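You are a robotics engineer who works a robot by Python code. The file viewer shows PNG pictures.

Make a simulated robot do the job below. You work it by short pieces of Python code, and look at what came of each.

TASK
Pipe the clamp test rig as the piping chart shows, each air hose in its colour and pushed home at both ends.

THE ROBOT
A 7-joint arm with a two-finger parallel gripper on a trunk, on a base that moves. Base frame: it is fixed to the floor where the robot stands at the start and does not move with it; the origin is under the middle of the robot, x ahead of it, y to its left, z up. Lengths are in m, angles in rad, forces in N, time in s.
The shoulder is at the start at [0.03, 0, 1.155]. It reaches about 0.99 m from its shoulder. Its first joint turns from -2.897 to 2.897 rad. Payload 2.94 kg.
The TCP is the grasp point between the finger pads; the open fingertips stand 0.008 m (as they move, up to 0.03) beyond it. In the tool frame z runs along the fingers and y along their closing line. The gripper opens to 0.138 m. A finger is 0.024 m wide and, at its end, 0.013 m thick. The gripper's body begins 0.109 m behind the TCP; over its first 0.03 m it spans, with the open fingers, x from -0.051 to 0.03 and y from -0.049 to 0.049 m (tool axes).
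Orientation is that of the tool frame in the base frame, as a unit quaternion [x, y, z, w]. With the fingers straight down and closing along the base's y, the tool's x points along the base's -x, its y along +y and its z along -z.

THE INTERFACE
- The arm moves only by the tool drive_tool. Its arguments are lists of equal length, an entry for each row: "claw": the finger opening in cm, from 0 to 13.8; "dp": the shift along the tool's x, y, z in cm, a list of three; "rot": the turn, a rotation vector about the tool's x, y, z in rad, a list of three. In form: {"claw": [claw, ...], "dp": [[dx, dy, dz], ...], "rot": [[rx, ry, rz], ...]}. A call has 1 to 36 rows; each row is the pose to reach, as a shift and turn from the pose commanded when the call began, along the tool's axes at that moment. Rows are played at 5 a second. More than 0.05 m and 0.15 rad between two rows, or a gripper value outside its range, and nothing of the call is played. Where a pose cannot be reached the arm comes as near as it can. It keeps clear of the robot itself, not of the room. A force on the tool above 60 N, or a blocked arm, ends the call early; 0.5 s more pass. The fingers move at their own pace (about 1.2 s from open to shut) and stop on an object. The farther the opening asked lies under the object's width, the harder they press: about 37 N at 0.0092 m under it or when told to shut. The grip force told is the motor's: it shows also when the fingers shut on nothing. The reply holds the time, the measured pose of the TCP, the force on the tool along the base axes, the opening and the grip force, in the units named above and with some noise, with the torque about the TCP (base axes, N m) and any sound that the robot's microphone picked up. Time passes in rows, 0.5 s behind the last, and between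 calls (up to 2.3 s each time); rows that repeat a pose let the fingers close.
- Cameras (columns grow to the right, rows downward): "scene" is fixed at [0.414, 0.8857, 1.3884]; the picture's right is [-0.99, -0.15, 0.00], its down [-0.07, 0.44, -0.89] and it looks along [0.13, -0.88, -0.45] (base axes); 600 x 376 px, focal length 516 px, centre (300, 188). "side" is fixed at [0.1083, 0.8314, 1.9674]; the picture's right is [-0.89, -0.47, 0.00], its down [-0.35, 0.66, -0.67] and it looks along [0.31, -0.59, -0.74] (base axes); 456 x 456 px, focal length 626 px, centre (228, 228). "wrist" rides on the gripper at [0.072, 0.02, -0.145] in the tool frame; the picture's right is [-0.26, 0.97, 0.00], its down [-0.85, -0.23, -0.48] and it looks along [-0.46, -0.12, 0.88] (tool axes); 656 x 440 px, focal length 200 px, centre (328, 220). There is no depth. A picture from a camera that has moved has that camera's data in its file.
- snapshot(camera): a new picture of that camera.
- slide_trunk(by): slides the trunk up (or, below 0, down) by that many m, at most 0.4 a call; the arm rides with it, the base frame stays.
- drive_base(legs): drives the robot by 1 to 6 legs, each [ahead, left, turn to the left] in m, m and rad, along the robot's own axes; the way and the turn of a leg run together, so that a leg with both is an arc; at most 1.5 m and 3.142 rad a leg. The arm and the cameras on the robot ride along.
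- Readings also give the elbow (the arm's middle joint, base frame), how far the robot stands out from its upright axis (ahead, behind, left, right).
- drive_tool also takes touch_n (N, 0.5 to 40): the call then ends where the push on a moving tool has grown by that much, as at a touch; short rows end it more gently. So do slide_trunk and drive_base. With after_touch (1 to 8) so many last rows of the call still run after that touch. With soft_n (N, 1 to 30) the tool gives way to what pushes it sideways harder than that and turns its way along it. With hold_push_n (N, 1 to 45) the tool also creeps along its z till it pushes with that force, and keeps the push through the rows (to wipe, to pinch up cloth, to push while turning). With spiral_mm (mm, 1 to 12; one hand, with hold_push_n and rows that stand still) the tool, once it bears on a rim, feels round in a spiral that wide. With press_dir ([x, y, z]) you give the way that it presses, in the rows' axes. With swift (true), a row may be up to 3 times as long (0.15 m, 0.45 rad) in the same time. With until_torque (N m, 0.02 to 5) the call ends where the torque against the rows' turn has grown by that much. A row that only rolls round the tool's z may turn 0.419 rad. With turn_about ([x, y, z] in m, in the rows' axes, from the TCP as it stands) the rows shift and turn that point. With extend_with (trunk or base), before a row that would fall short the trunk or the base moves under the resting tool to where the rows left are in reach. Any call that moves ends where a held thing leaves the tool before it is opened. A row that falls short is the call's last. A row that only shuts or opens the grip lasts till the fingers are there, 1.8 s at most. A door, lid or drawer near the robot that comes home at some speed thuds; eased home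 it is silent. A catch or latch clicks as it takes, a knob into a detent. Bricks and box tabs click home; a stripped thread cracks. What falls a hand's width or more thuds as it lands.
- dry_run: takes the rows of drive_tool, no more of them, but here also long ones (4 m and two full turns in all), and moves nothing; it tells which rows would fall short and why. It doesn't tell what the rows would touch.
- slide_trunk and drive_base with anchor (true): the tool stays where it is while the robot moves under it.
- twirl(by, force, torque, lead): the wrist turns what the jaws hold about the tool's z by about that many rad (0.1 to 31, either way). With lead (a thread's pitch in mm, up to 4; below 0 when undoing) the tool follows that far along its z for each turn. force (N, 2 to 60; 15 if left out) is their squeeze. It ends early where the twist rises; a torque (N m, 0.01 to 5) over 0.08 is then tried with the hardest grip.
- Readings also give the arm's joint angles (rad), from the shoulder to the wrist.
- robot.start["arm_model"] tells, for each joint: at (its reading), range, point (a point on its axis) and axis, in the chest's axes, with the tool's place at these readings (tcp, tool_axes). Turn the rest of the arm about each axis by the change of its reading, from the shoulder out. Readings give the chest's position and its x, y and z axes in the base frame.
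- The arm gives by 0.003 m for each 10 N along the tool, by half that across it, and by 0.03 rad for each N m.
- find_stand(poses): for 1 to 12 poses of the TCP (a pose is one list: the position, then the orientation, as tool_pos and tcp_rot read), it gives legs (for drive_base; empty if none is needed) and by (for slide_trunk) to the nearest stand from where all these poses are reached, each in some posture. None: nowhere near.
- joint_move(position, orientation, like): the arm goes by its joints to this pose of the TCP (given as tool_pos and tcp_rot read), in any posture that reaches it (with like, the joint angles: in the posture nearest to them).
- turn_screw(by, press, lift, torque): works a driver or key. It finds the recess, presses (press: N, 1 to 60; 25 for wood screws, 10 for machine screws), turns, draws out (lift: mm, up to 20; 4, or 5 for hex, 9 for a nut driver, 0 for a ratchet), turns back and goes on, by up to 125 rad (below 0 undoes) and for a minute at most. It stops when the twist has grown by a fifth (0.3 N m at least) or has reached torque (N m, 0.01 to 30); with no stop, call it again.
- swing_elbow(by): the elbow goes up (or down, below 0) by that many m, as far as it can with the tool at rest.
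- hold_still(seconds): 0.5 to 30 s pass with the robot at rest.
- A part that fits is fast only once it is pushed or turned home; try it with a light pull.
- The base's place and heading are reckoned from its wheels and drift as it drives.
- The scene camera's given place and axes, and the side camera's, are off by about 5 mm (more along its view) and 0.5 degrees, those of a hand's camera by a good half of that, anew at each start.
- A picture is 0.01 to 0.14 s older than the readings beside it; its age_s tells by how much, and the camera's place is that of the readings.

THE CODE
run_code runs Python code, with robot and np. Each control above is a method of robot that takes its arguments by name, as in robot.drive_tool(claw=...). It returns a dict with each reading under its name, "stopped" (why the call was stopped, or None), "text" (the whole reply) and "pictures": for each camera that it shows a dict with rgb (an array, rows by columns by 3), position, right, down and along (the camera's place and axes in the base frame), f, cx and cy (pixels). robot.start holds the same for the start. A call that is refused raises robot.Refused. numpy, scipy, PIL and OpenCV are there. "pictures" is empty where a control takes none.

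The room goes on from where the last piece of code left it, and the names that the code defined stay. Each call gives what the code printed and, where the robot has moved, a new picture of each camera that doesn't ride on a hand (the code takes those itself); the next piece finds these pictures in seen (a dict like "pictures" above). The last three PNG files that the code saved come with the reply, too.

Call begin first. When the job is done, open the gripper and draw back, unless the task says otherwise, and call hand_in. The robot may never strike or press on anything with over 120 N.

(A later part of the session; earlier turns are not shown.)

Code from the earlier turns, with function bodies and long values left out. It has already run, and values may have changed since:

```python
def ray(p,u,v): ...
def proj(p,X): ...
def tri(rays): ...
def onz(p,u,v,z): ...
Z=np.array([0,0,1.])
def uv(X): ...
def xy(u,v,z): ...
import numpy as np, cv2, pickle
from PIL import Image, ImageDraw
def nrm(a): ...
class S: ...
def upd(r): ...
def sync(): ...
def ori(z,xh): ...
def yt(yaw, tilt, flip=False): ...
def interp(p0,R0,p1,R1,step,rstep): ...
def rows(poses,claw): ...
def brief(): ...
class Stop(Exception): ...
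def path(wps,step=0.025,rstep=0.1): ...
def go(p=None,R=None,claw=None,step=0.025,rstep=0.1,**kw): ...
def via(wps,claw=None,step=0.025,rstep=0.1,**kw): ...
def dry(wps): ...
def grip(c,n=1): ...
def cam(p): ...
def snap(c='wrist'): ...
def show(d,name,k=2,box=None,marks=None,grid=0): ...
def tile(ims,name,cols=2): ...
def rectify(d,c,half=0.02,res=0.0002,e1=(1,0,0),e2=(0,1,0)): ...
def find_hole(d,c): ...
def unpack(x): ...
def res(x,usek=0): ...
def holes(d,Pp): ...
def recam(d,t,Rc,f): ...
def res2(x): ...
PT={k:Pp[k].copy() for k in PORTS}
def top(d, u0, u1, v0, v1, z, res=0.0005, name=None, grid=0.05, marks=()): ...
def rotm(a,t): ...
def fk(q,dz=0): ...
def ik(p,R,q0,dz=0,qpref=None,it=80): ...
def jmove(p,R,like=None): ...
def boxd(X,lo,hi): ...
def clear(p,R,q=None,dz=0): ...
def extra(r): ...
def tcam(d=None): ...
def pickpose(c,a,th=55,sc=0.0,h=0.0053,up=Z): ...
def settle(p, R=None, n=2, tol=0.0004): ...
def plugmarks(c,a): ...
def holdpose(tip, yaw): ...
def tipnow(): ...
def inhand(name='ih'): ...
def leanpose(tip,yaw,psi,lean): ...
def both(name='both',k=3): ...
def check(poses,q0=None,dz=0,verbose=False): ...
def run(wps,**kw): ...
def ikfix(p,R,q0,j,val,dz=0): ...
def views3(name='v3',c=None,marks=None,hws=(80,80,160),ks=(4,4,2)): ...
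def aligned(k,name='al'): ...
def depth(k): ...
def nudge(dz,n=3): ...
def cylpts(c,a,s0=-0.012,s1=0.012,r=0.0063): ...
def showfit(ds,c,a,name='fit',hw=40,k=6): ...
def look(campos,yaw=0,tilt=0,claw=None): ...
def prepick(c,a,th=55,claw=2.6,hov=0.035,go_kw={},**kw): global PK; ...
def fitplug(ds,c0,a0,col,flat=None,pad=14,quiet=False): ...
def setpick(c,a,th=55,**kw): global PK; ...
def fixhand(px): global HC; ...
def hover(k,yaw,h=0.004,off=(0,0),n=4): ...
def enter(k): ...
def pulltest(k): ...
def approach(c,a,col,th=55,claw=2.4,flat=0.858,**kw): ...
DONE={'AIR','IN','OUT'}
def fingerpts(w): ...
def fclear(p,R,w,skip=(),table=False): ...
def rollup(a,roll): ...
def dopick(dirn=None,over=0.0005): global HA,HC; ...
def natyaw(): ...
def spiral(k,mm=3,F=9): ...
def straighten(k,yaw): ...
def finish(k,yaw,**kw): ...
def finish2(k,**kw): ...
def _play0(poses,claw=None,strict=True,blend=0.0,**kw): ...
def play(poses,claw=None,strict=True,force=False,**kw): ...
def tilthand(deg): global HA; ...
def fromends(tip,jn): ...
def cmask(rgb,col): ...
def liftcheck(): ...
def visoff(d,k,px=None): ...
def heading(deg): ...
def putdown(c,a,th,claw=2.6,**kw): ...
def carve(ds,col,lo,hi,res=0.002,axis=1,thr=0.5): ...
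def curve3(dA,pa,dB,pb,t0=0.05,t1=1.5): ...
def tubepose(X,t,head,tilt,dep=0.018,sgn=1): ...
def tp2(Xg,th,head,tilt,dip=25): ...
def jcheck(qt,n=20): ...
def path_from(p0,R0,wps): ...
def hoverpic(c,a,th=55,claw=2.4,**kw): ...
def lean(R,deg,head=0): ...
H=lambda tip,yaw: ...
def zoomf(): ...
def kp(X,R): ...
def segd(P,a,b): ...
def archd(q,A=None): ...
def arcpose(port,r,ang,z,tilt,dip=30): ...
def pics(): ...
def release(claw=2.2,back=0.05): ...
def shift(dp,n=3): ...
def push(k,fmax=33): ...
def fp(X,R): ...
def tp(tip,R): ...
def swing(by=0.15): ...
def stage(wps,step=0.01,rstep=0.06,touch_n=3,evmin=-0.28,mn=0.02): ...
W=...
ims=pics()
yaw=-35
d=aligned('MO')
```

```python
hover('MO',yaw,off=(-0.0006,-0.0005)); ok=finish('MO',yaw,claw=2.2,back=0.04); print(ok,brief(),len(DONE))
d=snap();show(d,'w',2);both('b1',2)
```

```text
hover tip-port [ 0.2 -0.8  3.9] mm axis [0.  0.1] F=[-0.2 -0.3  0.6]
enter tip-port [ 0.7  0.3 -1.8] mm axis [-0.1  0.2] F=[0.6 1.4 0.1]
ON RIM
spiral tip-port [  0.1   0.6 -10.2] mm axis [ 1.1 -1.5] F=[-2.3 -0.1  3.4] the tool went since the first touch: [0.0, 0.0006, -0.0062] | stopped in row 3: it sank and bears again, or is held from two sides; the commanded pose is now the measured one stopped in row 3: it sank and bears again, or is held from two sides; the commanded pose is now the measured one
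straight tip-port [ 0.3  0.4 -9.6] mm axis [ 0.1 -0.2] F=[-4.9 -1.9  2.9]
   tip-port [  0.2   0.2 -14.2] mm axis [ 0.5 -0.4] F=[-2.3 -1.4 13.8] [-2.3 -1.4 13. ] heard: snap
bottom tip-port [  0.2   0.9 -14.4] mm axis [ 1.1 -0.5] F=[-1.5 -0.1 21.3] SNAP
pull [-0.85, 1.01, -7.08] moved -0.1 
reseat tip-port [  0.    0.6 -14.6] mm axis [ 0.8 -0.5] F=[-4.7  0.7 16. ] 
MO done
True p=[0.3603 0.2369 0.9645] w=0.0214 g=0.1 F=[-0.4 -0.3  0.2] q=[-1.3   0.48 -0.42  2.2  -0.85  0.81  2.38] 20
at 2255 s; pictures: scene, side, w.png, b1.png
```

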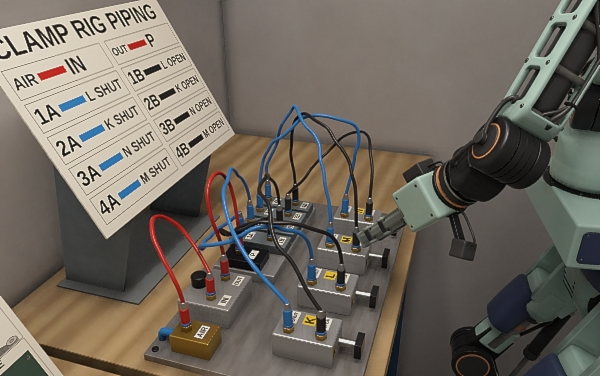

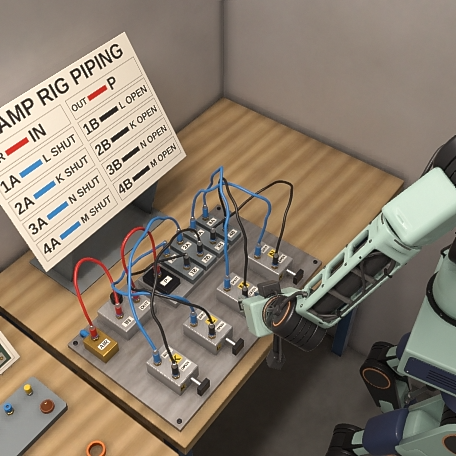

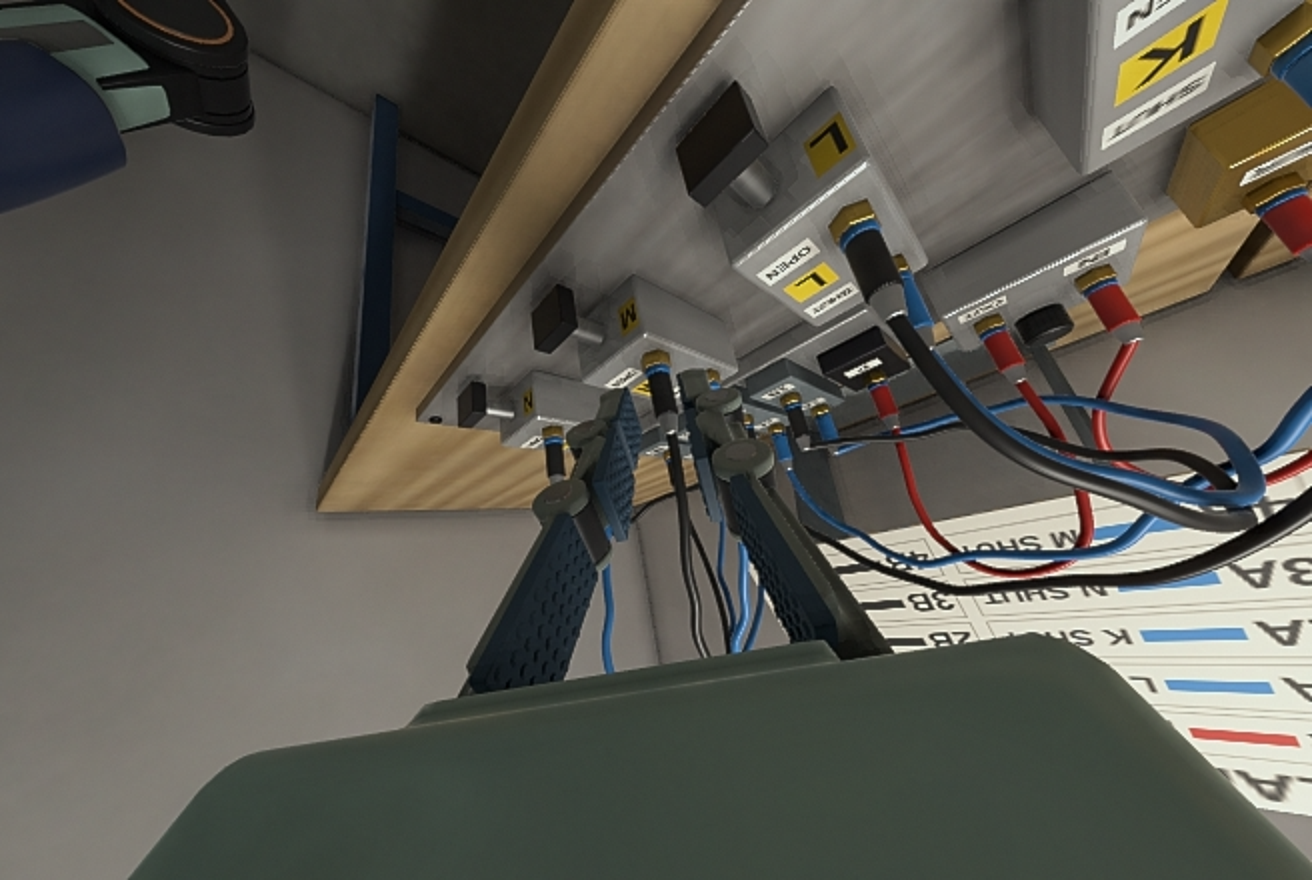

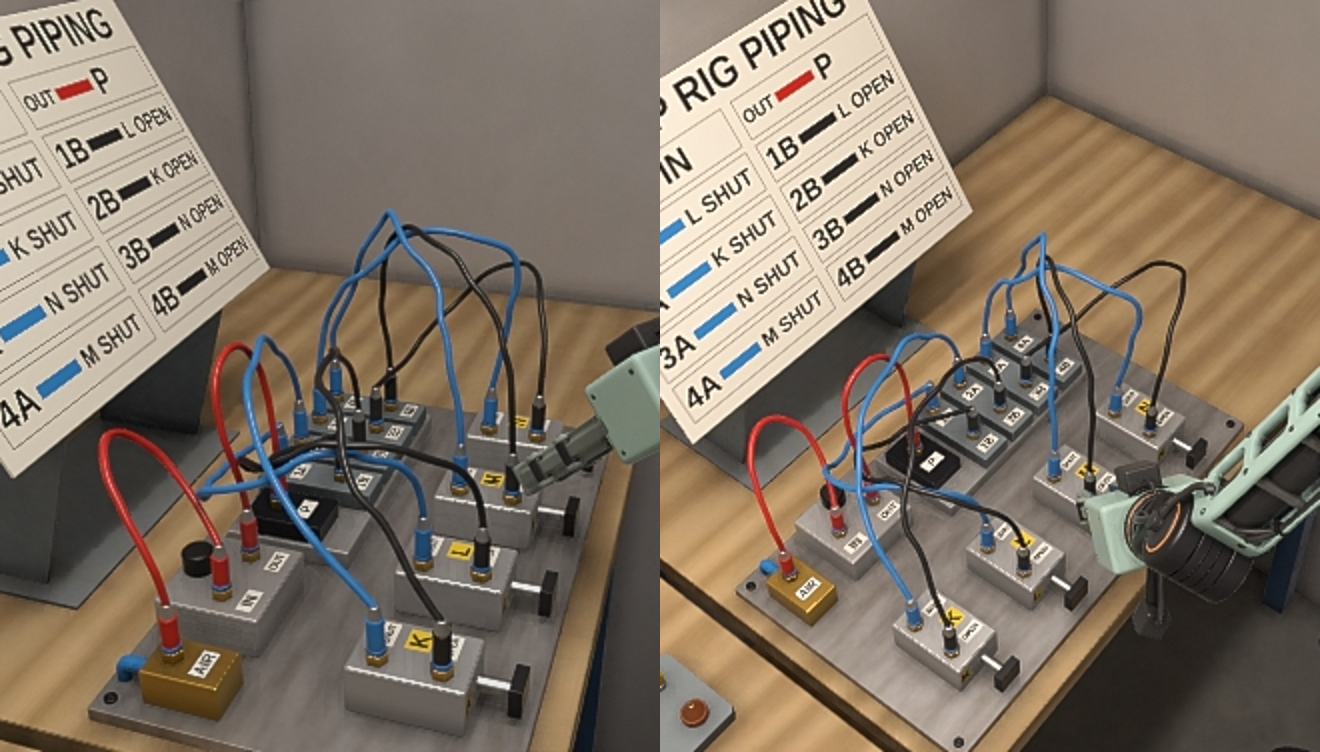

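```python
sync()
stage([(S.cp+[-0.025,0.015,0.05],S.cR),(np.array([0.31,0.30,1.08]),yt(-30,15))],step=0.008,touch_n=2.5,mn=0.0)
go(claw=6)
stage([(np.array([0.31,0.36,1.09]),yt(-5,5))],step=0.01,touch_n=2.5)
go(claw=11);upd(robot.hold_still(seconds=0.7))
v1=snap();show(v1,'w',2.5 if False else 2);both('b1',2)
```

```text
chk {} err 0.0 minJ6 0.86 minJ2 0.13 lim 0.37 elbow v 0.08 q [-1.14  0.13 -0.34  1.99 -0.26  1.03  1.62]
p=[0.3103 0.3007 1.0805] w=0.0214 g=0.0 F=[-0.   0.1 -0.1] q=[-1.13  0.13 -0.33  1.98 -0.25  1.03  1.61] None [0.06 0.08 1.49]
chk {} err 0.0 minJ6 1.03 minJ2 0.14 lim 0.61 elbow v 0.08 q [-1.02  0.22 -0.27  1.81 -0.02  1.07  1.01]
p=[0.3112 0.3579 1.0891] w=0.0593 g=0.0 F=[ 0.7  0.  -0.4] q=[-1.01  0.22 -0.26  1.82 -0.02  1.07  1.02] None [0.08 0.1  1.48]
at 2266 s; pictures: scene, side, w.png, b1.png
```

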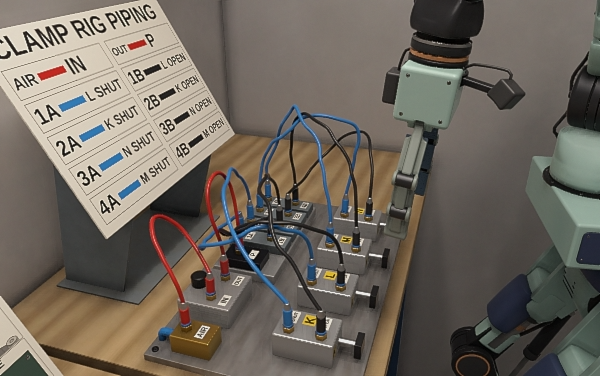

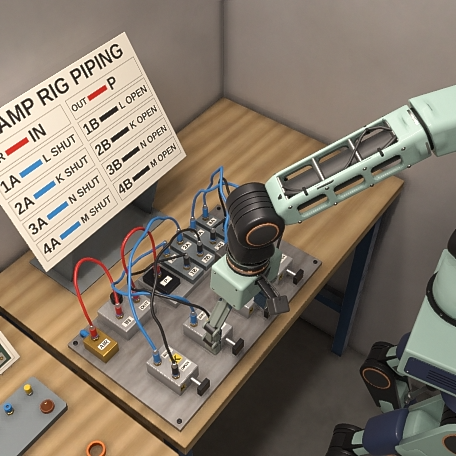

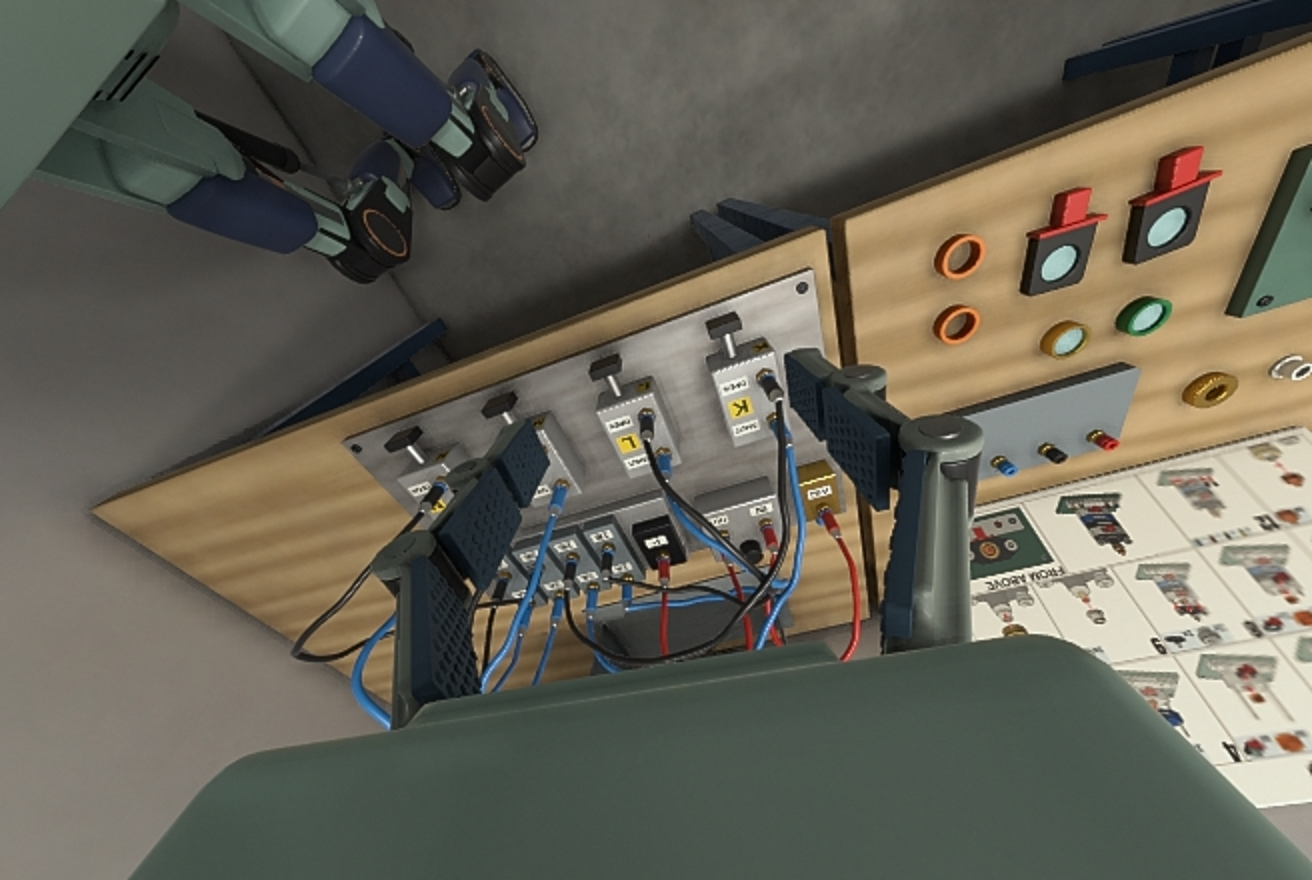

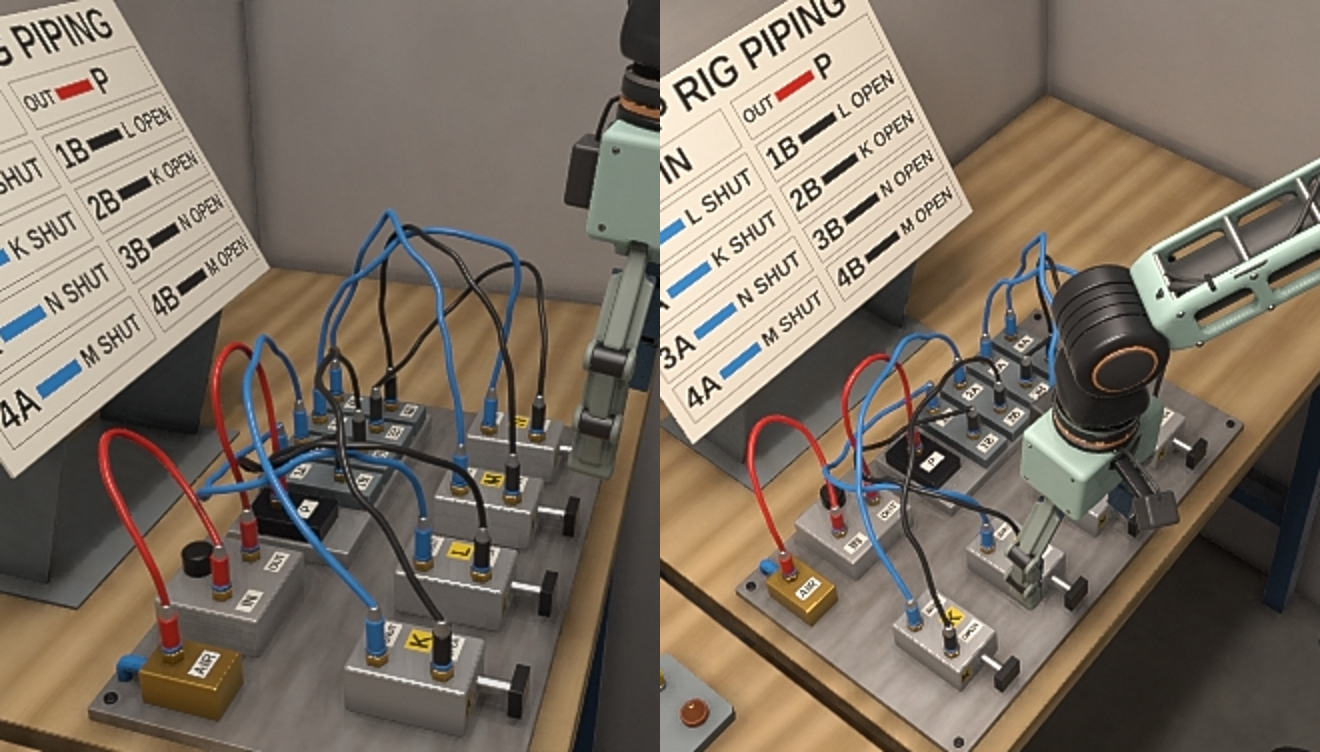

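```python
def portstrip(d,k,res=0.0003):
    P=PT[k];h=nrm(np.append((P-d['position'])[:2],0));s=np.cross(h,Z)
    xs=np.arange(-0.018,0.018,res);zs=np.arange(0.05,-0.02,-res);A,B=np.meshgrid(xs,zs)
    X=P+A[...,None]*s+B[...,None]*Z;q=proj(d,X).astype(np.float32)-0.5
    im=Image.fromarray(cv2.remap(d['rgb'],q[...,0],q[...,1],cv2.INTER_CUBIC));dr=ImageDraw.Draw(im)
    for z in (0,0.034):
        y=(0.05-z)/res;dr.line([(0,y),(18,y)],fill=(0,255,0));dr.line([(im.width-18,y),(im.width,y)],fill=(0,255,0))
    dr.text((2,2),k,fill=(255,255,0));return im
stage([(np.array([0.30,0.40,1.02]),yt(-5,22))],step=0.01,touch_n=2.5,mn=0.01);upd(robot.hold_still(seconds=0.5));v2=snap()
stage([(np.array([0.30,0.30,1.02]),yt(-15,15))],step=0.01,touch_n=2.5,mn=0.01);upd(robot.hold_still(seconds=0.5));v3=snap()
sc_=snap('scene');sc_['rgb']=np.mean([snap('scene')['rgb'] for i in range(4)],0).astype(np.uint8)
K=list(PT)
tile([portstrip(sc_,k) for k in K],'ps',10)
tile([portstrip(v2,k) for k in K]+[portstrip(v3,k) for k in K],'ps2',10)
tile([show(v2,None,1),show(v3,None,1)],'w')
```

```text
chk {} err 0.0 minJ6 0.79 minJ2 0.23 lim 0.62 elbow v 0.11 q [-1.26  0.33 -0.28  1.94 -0.39  0.79  1.5 ]
p=[0.301  0.4024 1.0187] w=0.1097 g=0.1 F=[ 0.5  0.6 -0.5] q=[-1.25  0.34 -0.28  1.94 -0.38  0.78  1.5 ] None [0.06 0.15 1.47]
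chk {} err 0.0 minJ6 0.78 minJ2 0.16 lim 0.42 elbow v 0.09 q [-1.14  0.16 -0.33  2.15 -0.28  0.78  1.43]
p=[0.2977 0.3002 1.0191] w=0.1097 g=0.1 F=[-0.6  0.3  0.8] q=[-1.14  0.16 -0.32  2.15 -0.28  0.78  1.44] None [0.07 0.09 1.49]
at 2276 s; pictures: scene, side, ps.png, ps2.png, w.png
```

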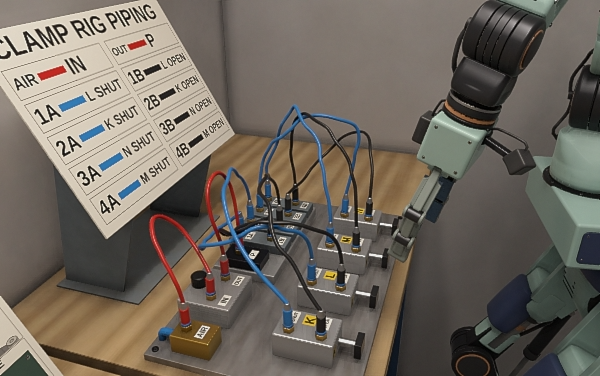

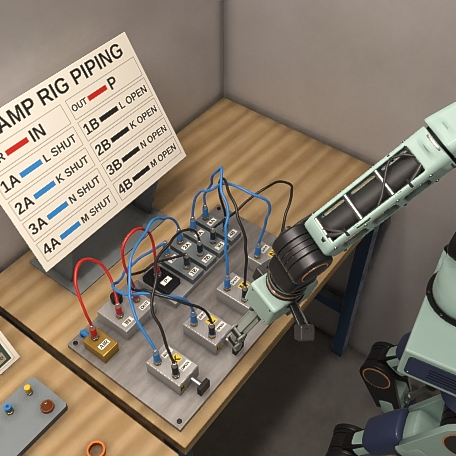

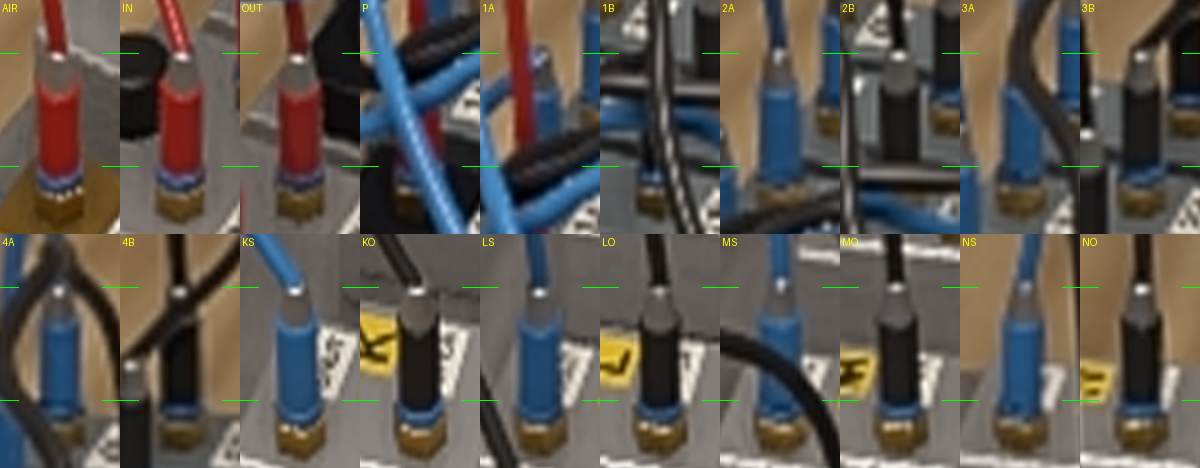

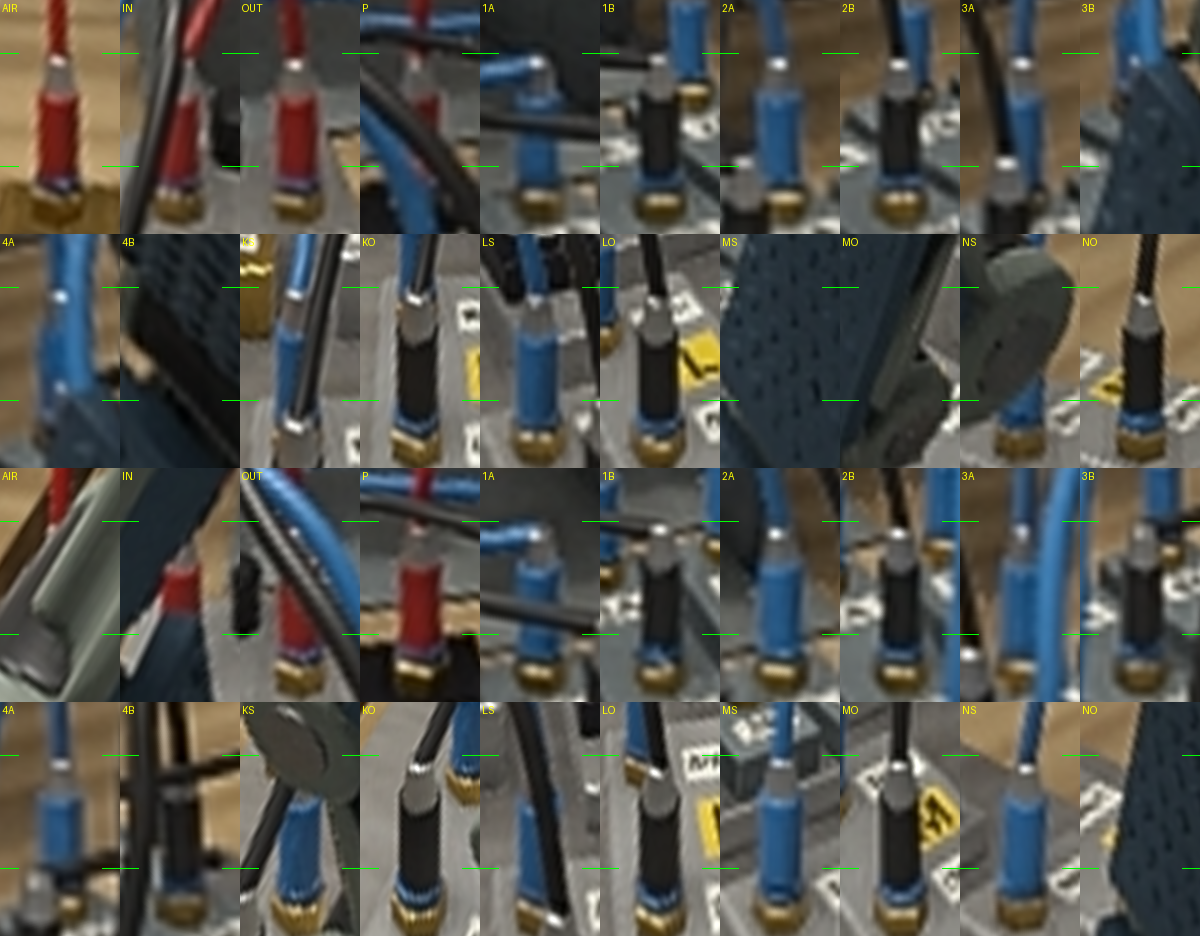

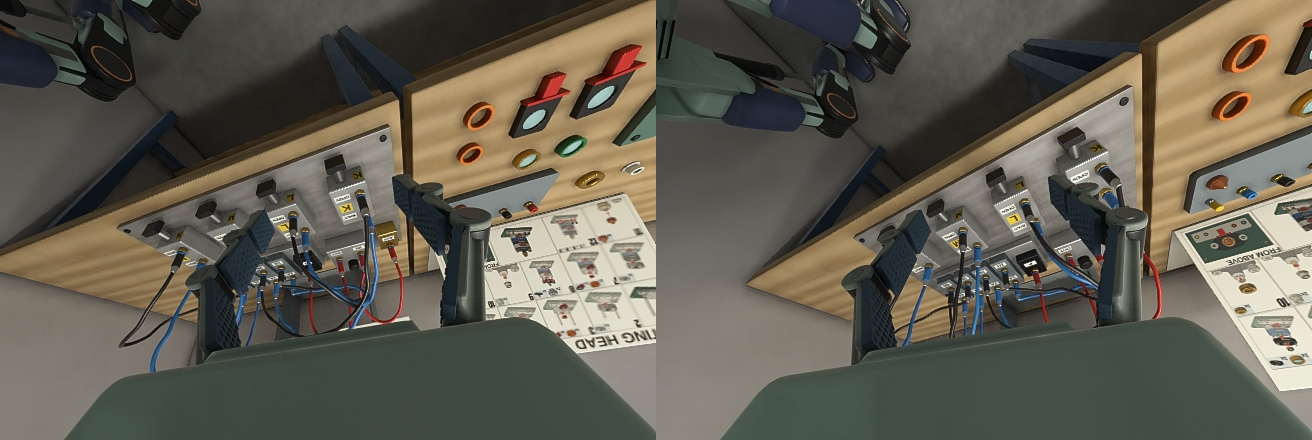

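```python
stage([(np.array([0.28,0.33,1.10]),yt(-15,5)),(np.array([0.26,0.33,1.20]),yt(-15,-8))],step=0.012,touch_n=3,mn=0.01)
r=upd(robot.hold_still(seconds=5));print(brief(),extra(r))
both('b1',2);show(snap(),'w',2)
s0=robot.start['pictures']
tile([Image.fromarray(s0['scene']['rgb']),Image.fromarray(snap('scene')['rgb'])],'cmp')
```

```text
chk {} err 0.0 minJ6 0.86 minJ2 0.08 lim 0.47 elbow v 0.06 q [-1.02  0.08 -0.33  1.66  0.15  1.46  1.09]
p=[0.2609 0.3285 1.2025] w=0.1097 g=0.1 F=[-0.5  0.2 -0.6] q=[-0.99  0.08 -0.3   1.66  0.15  1.47  1.09] None [0.06 0.06 1.5 ]
p=[0.261  0.3287 1.2024] w=0.1097 g=0.0 F=[0.1 0.8 0.6] q=[-0.99  0.08 -0.3   1.66  0.15  1.47  1.09]
at 2289 s; pictures: scene, side, b1.png, w.png, cmp.png
```

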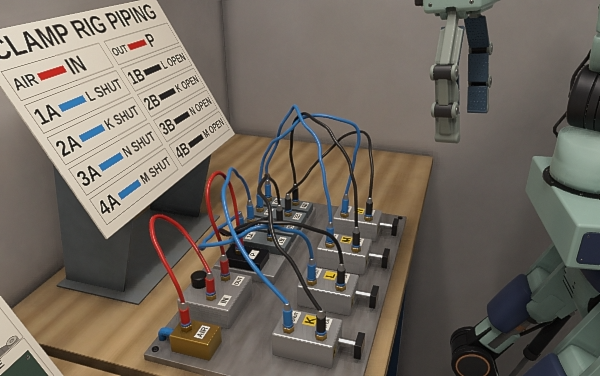

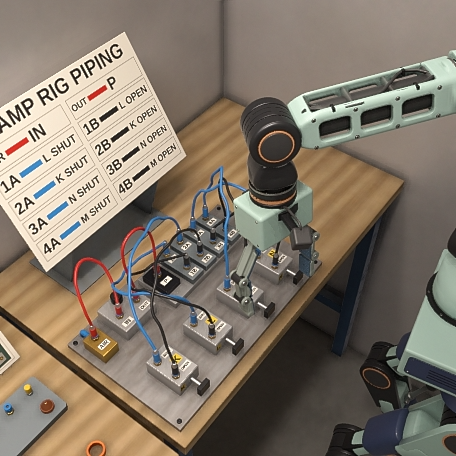

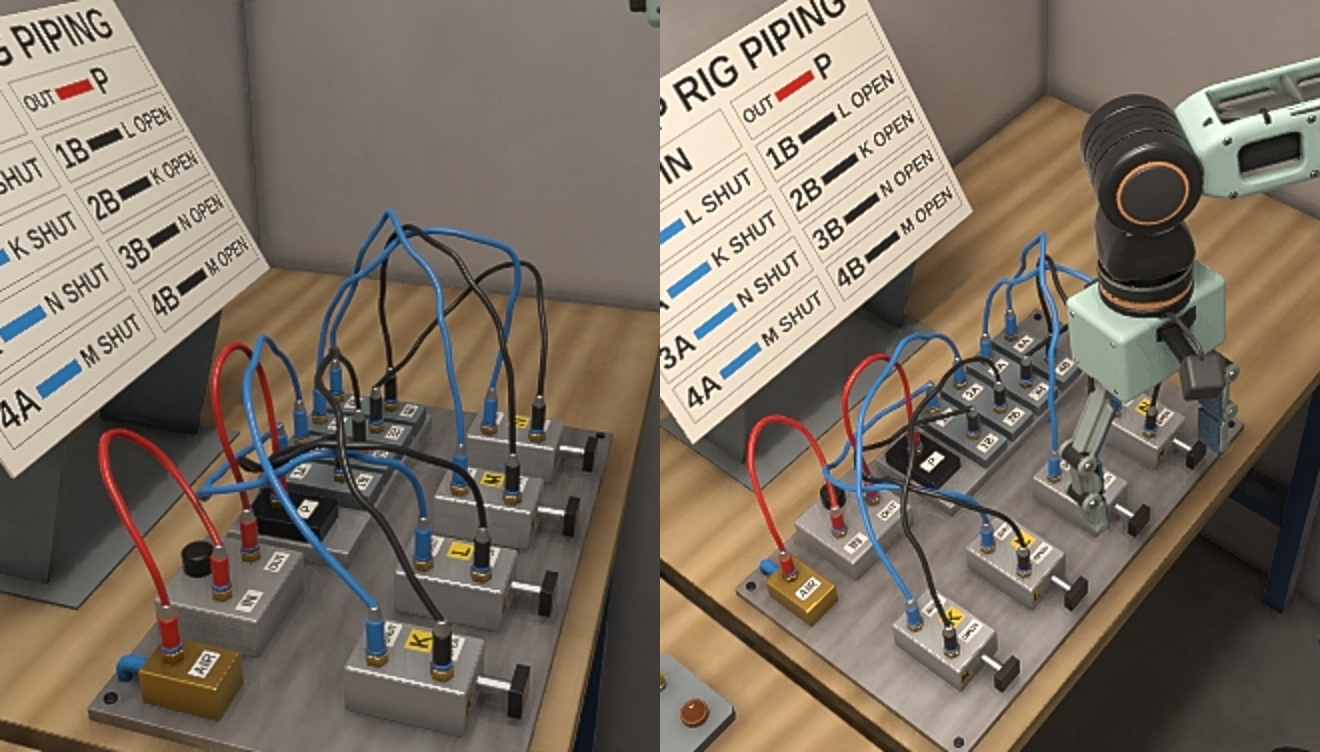

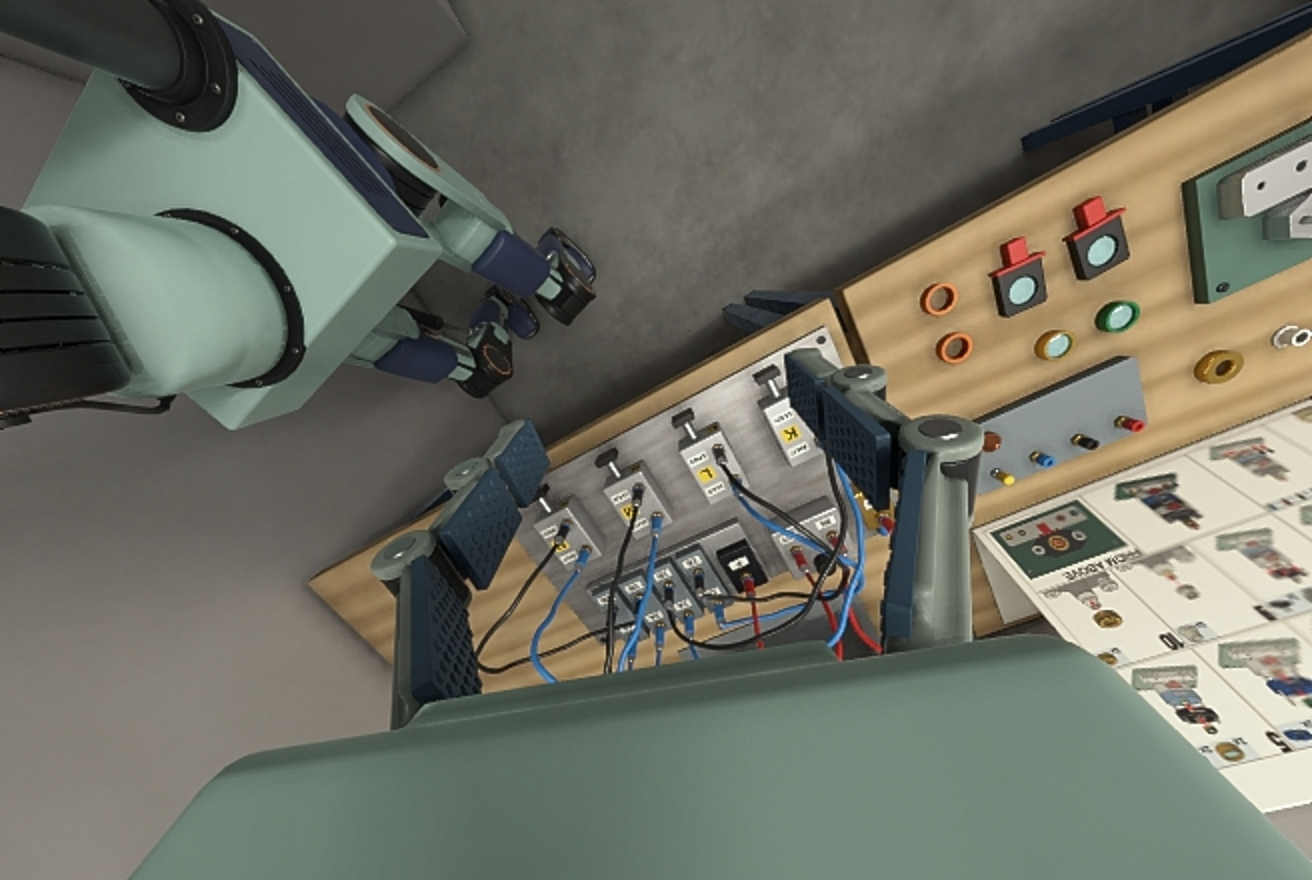

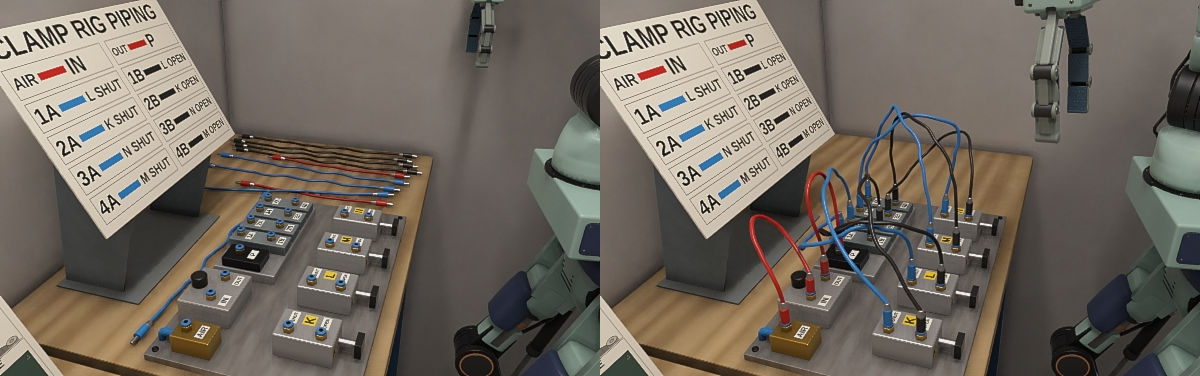

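Request:
hand_in()

```text
Handed in.
```

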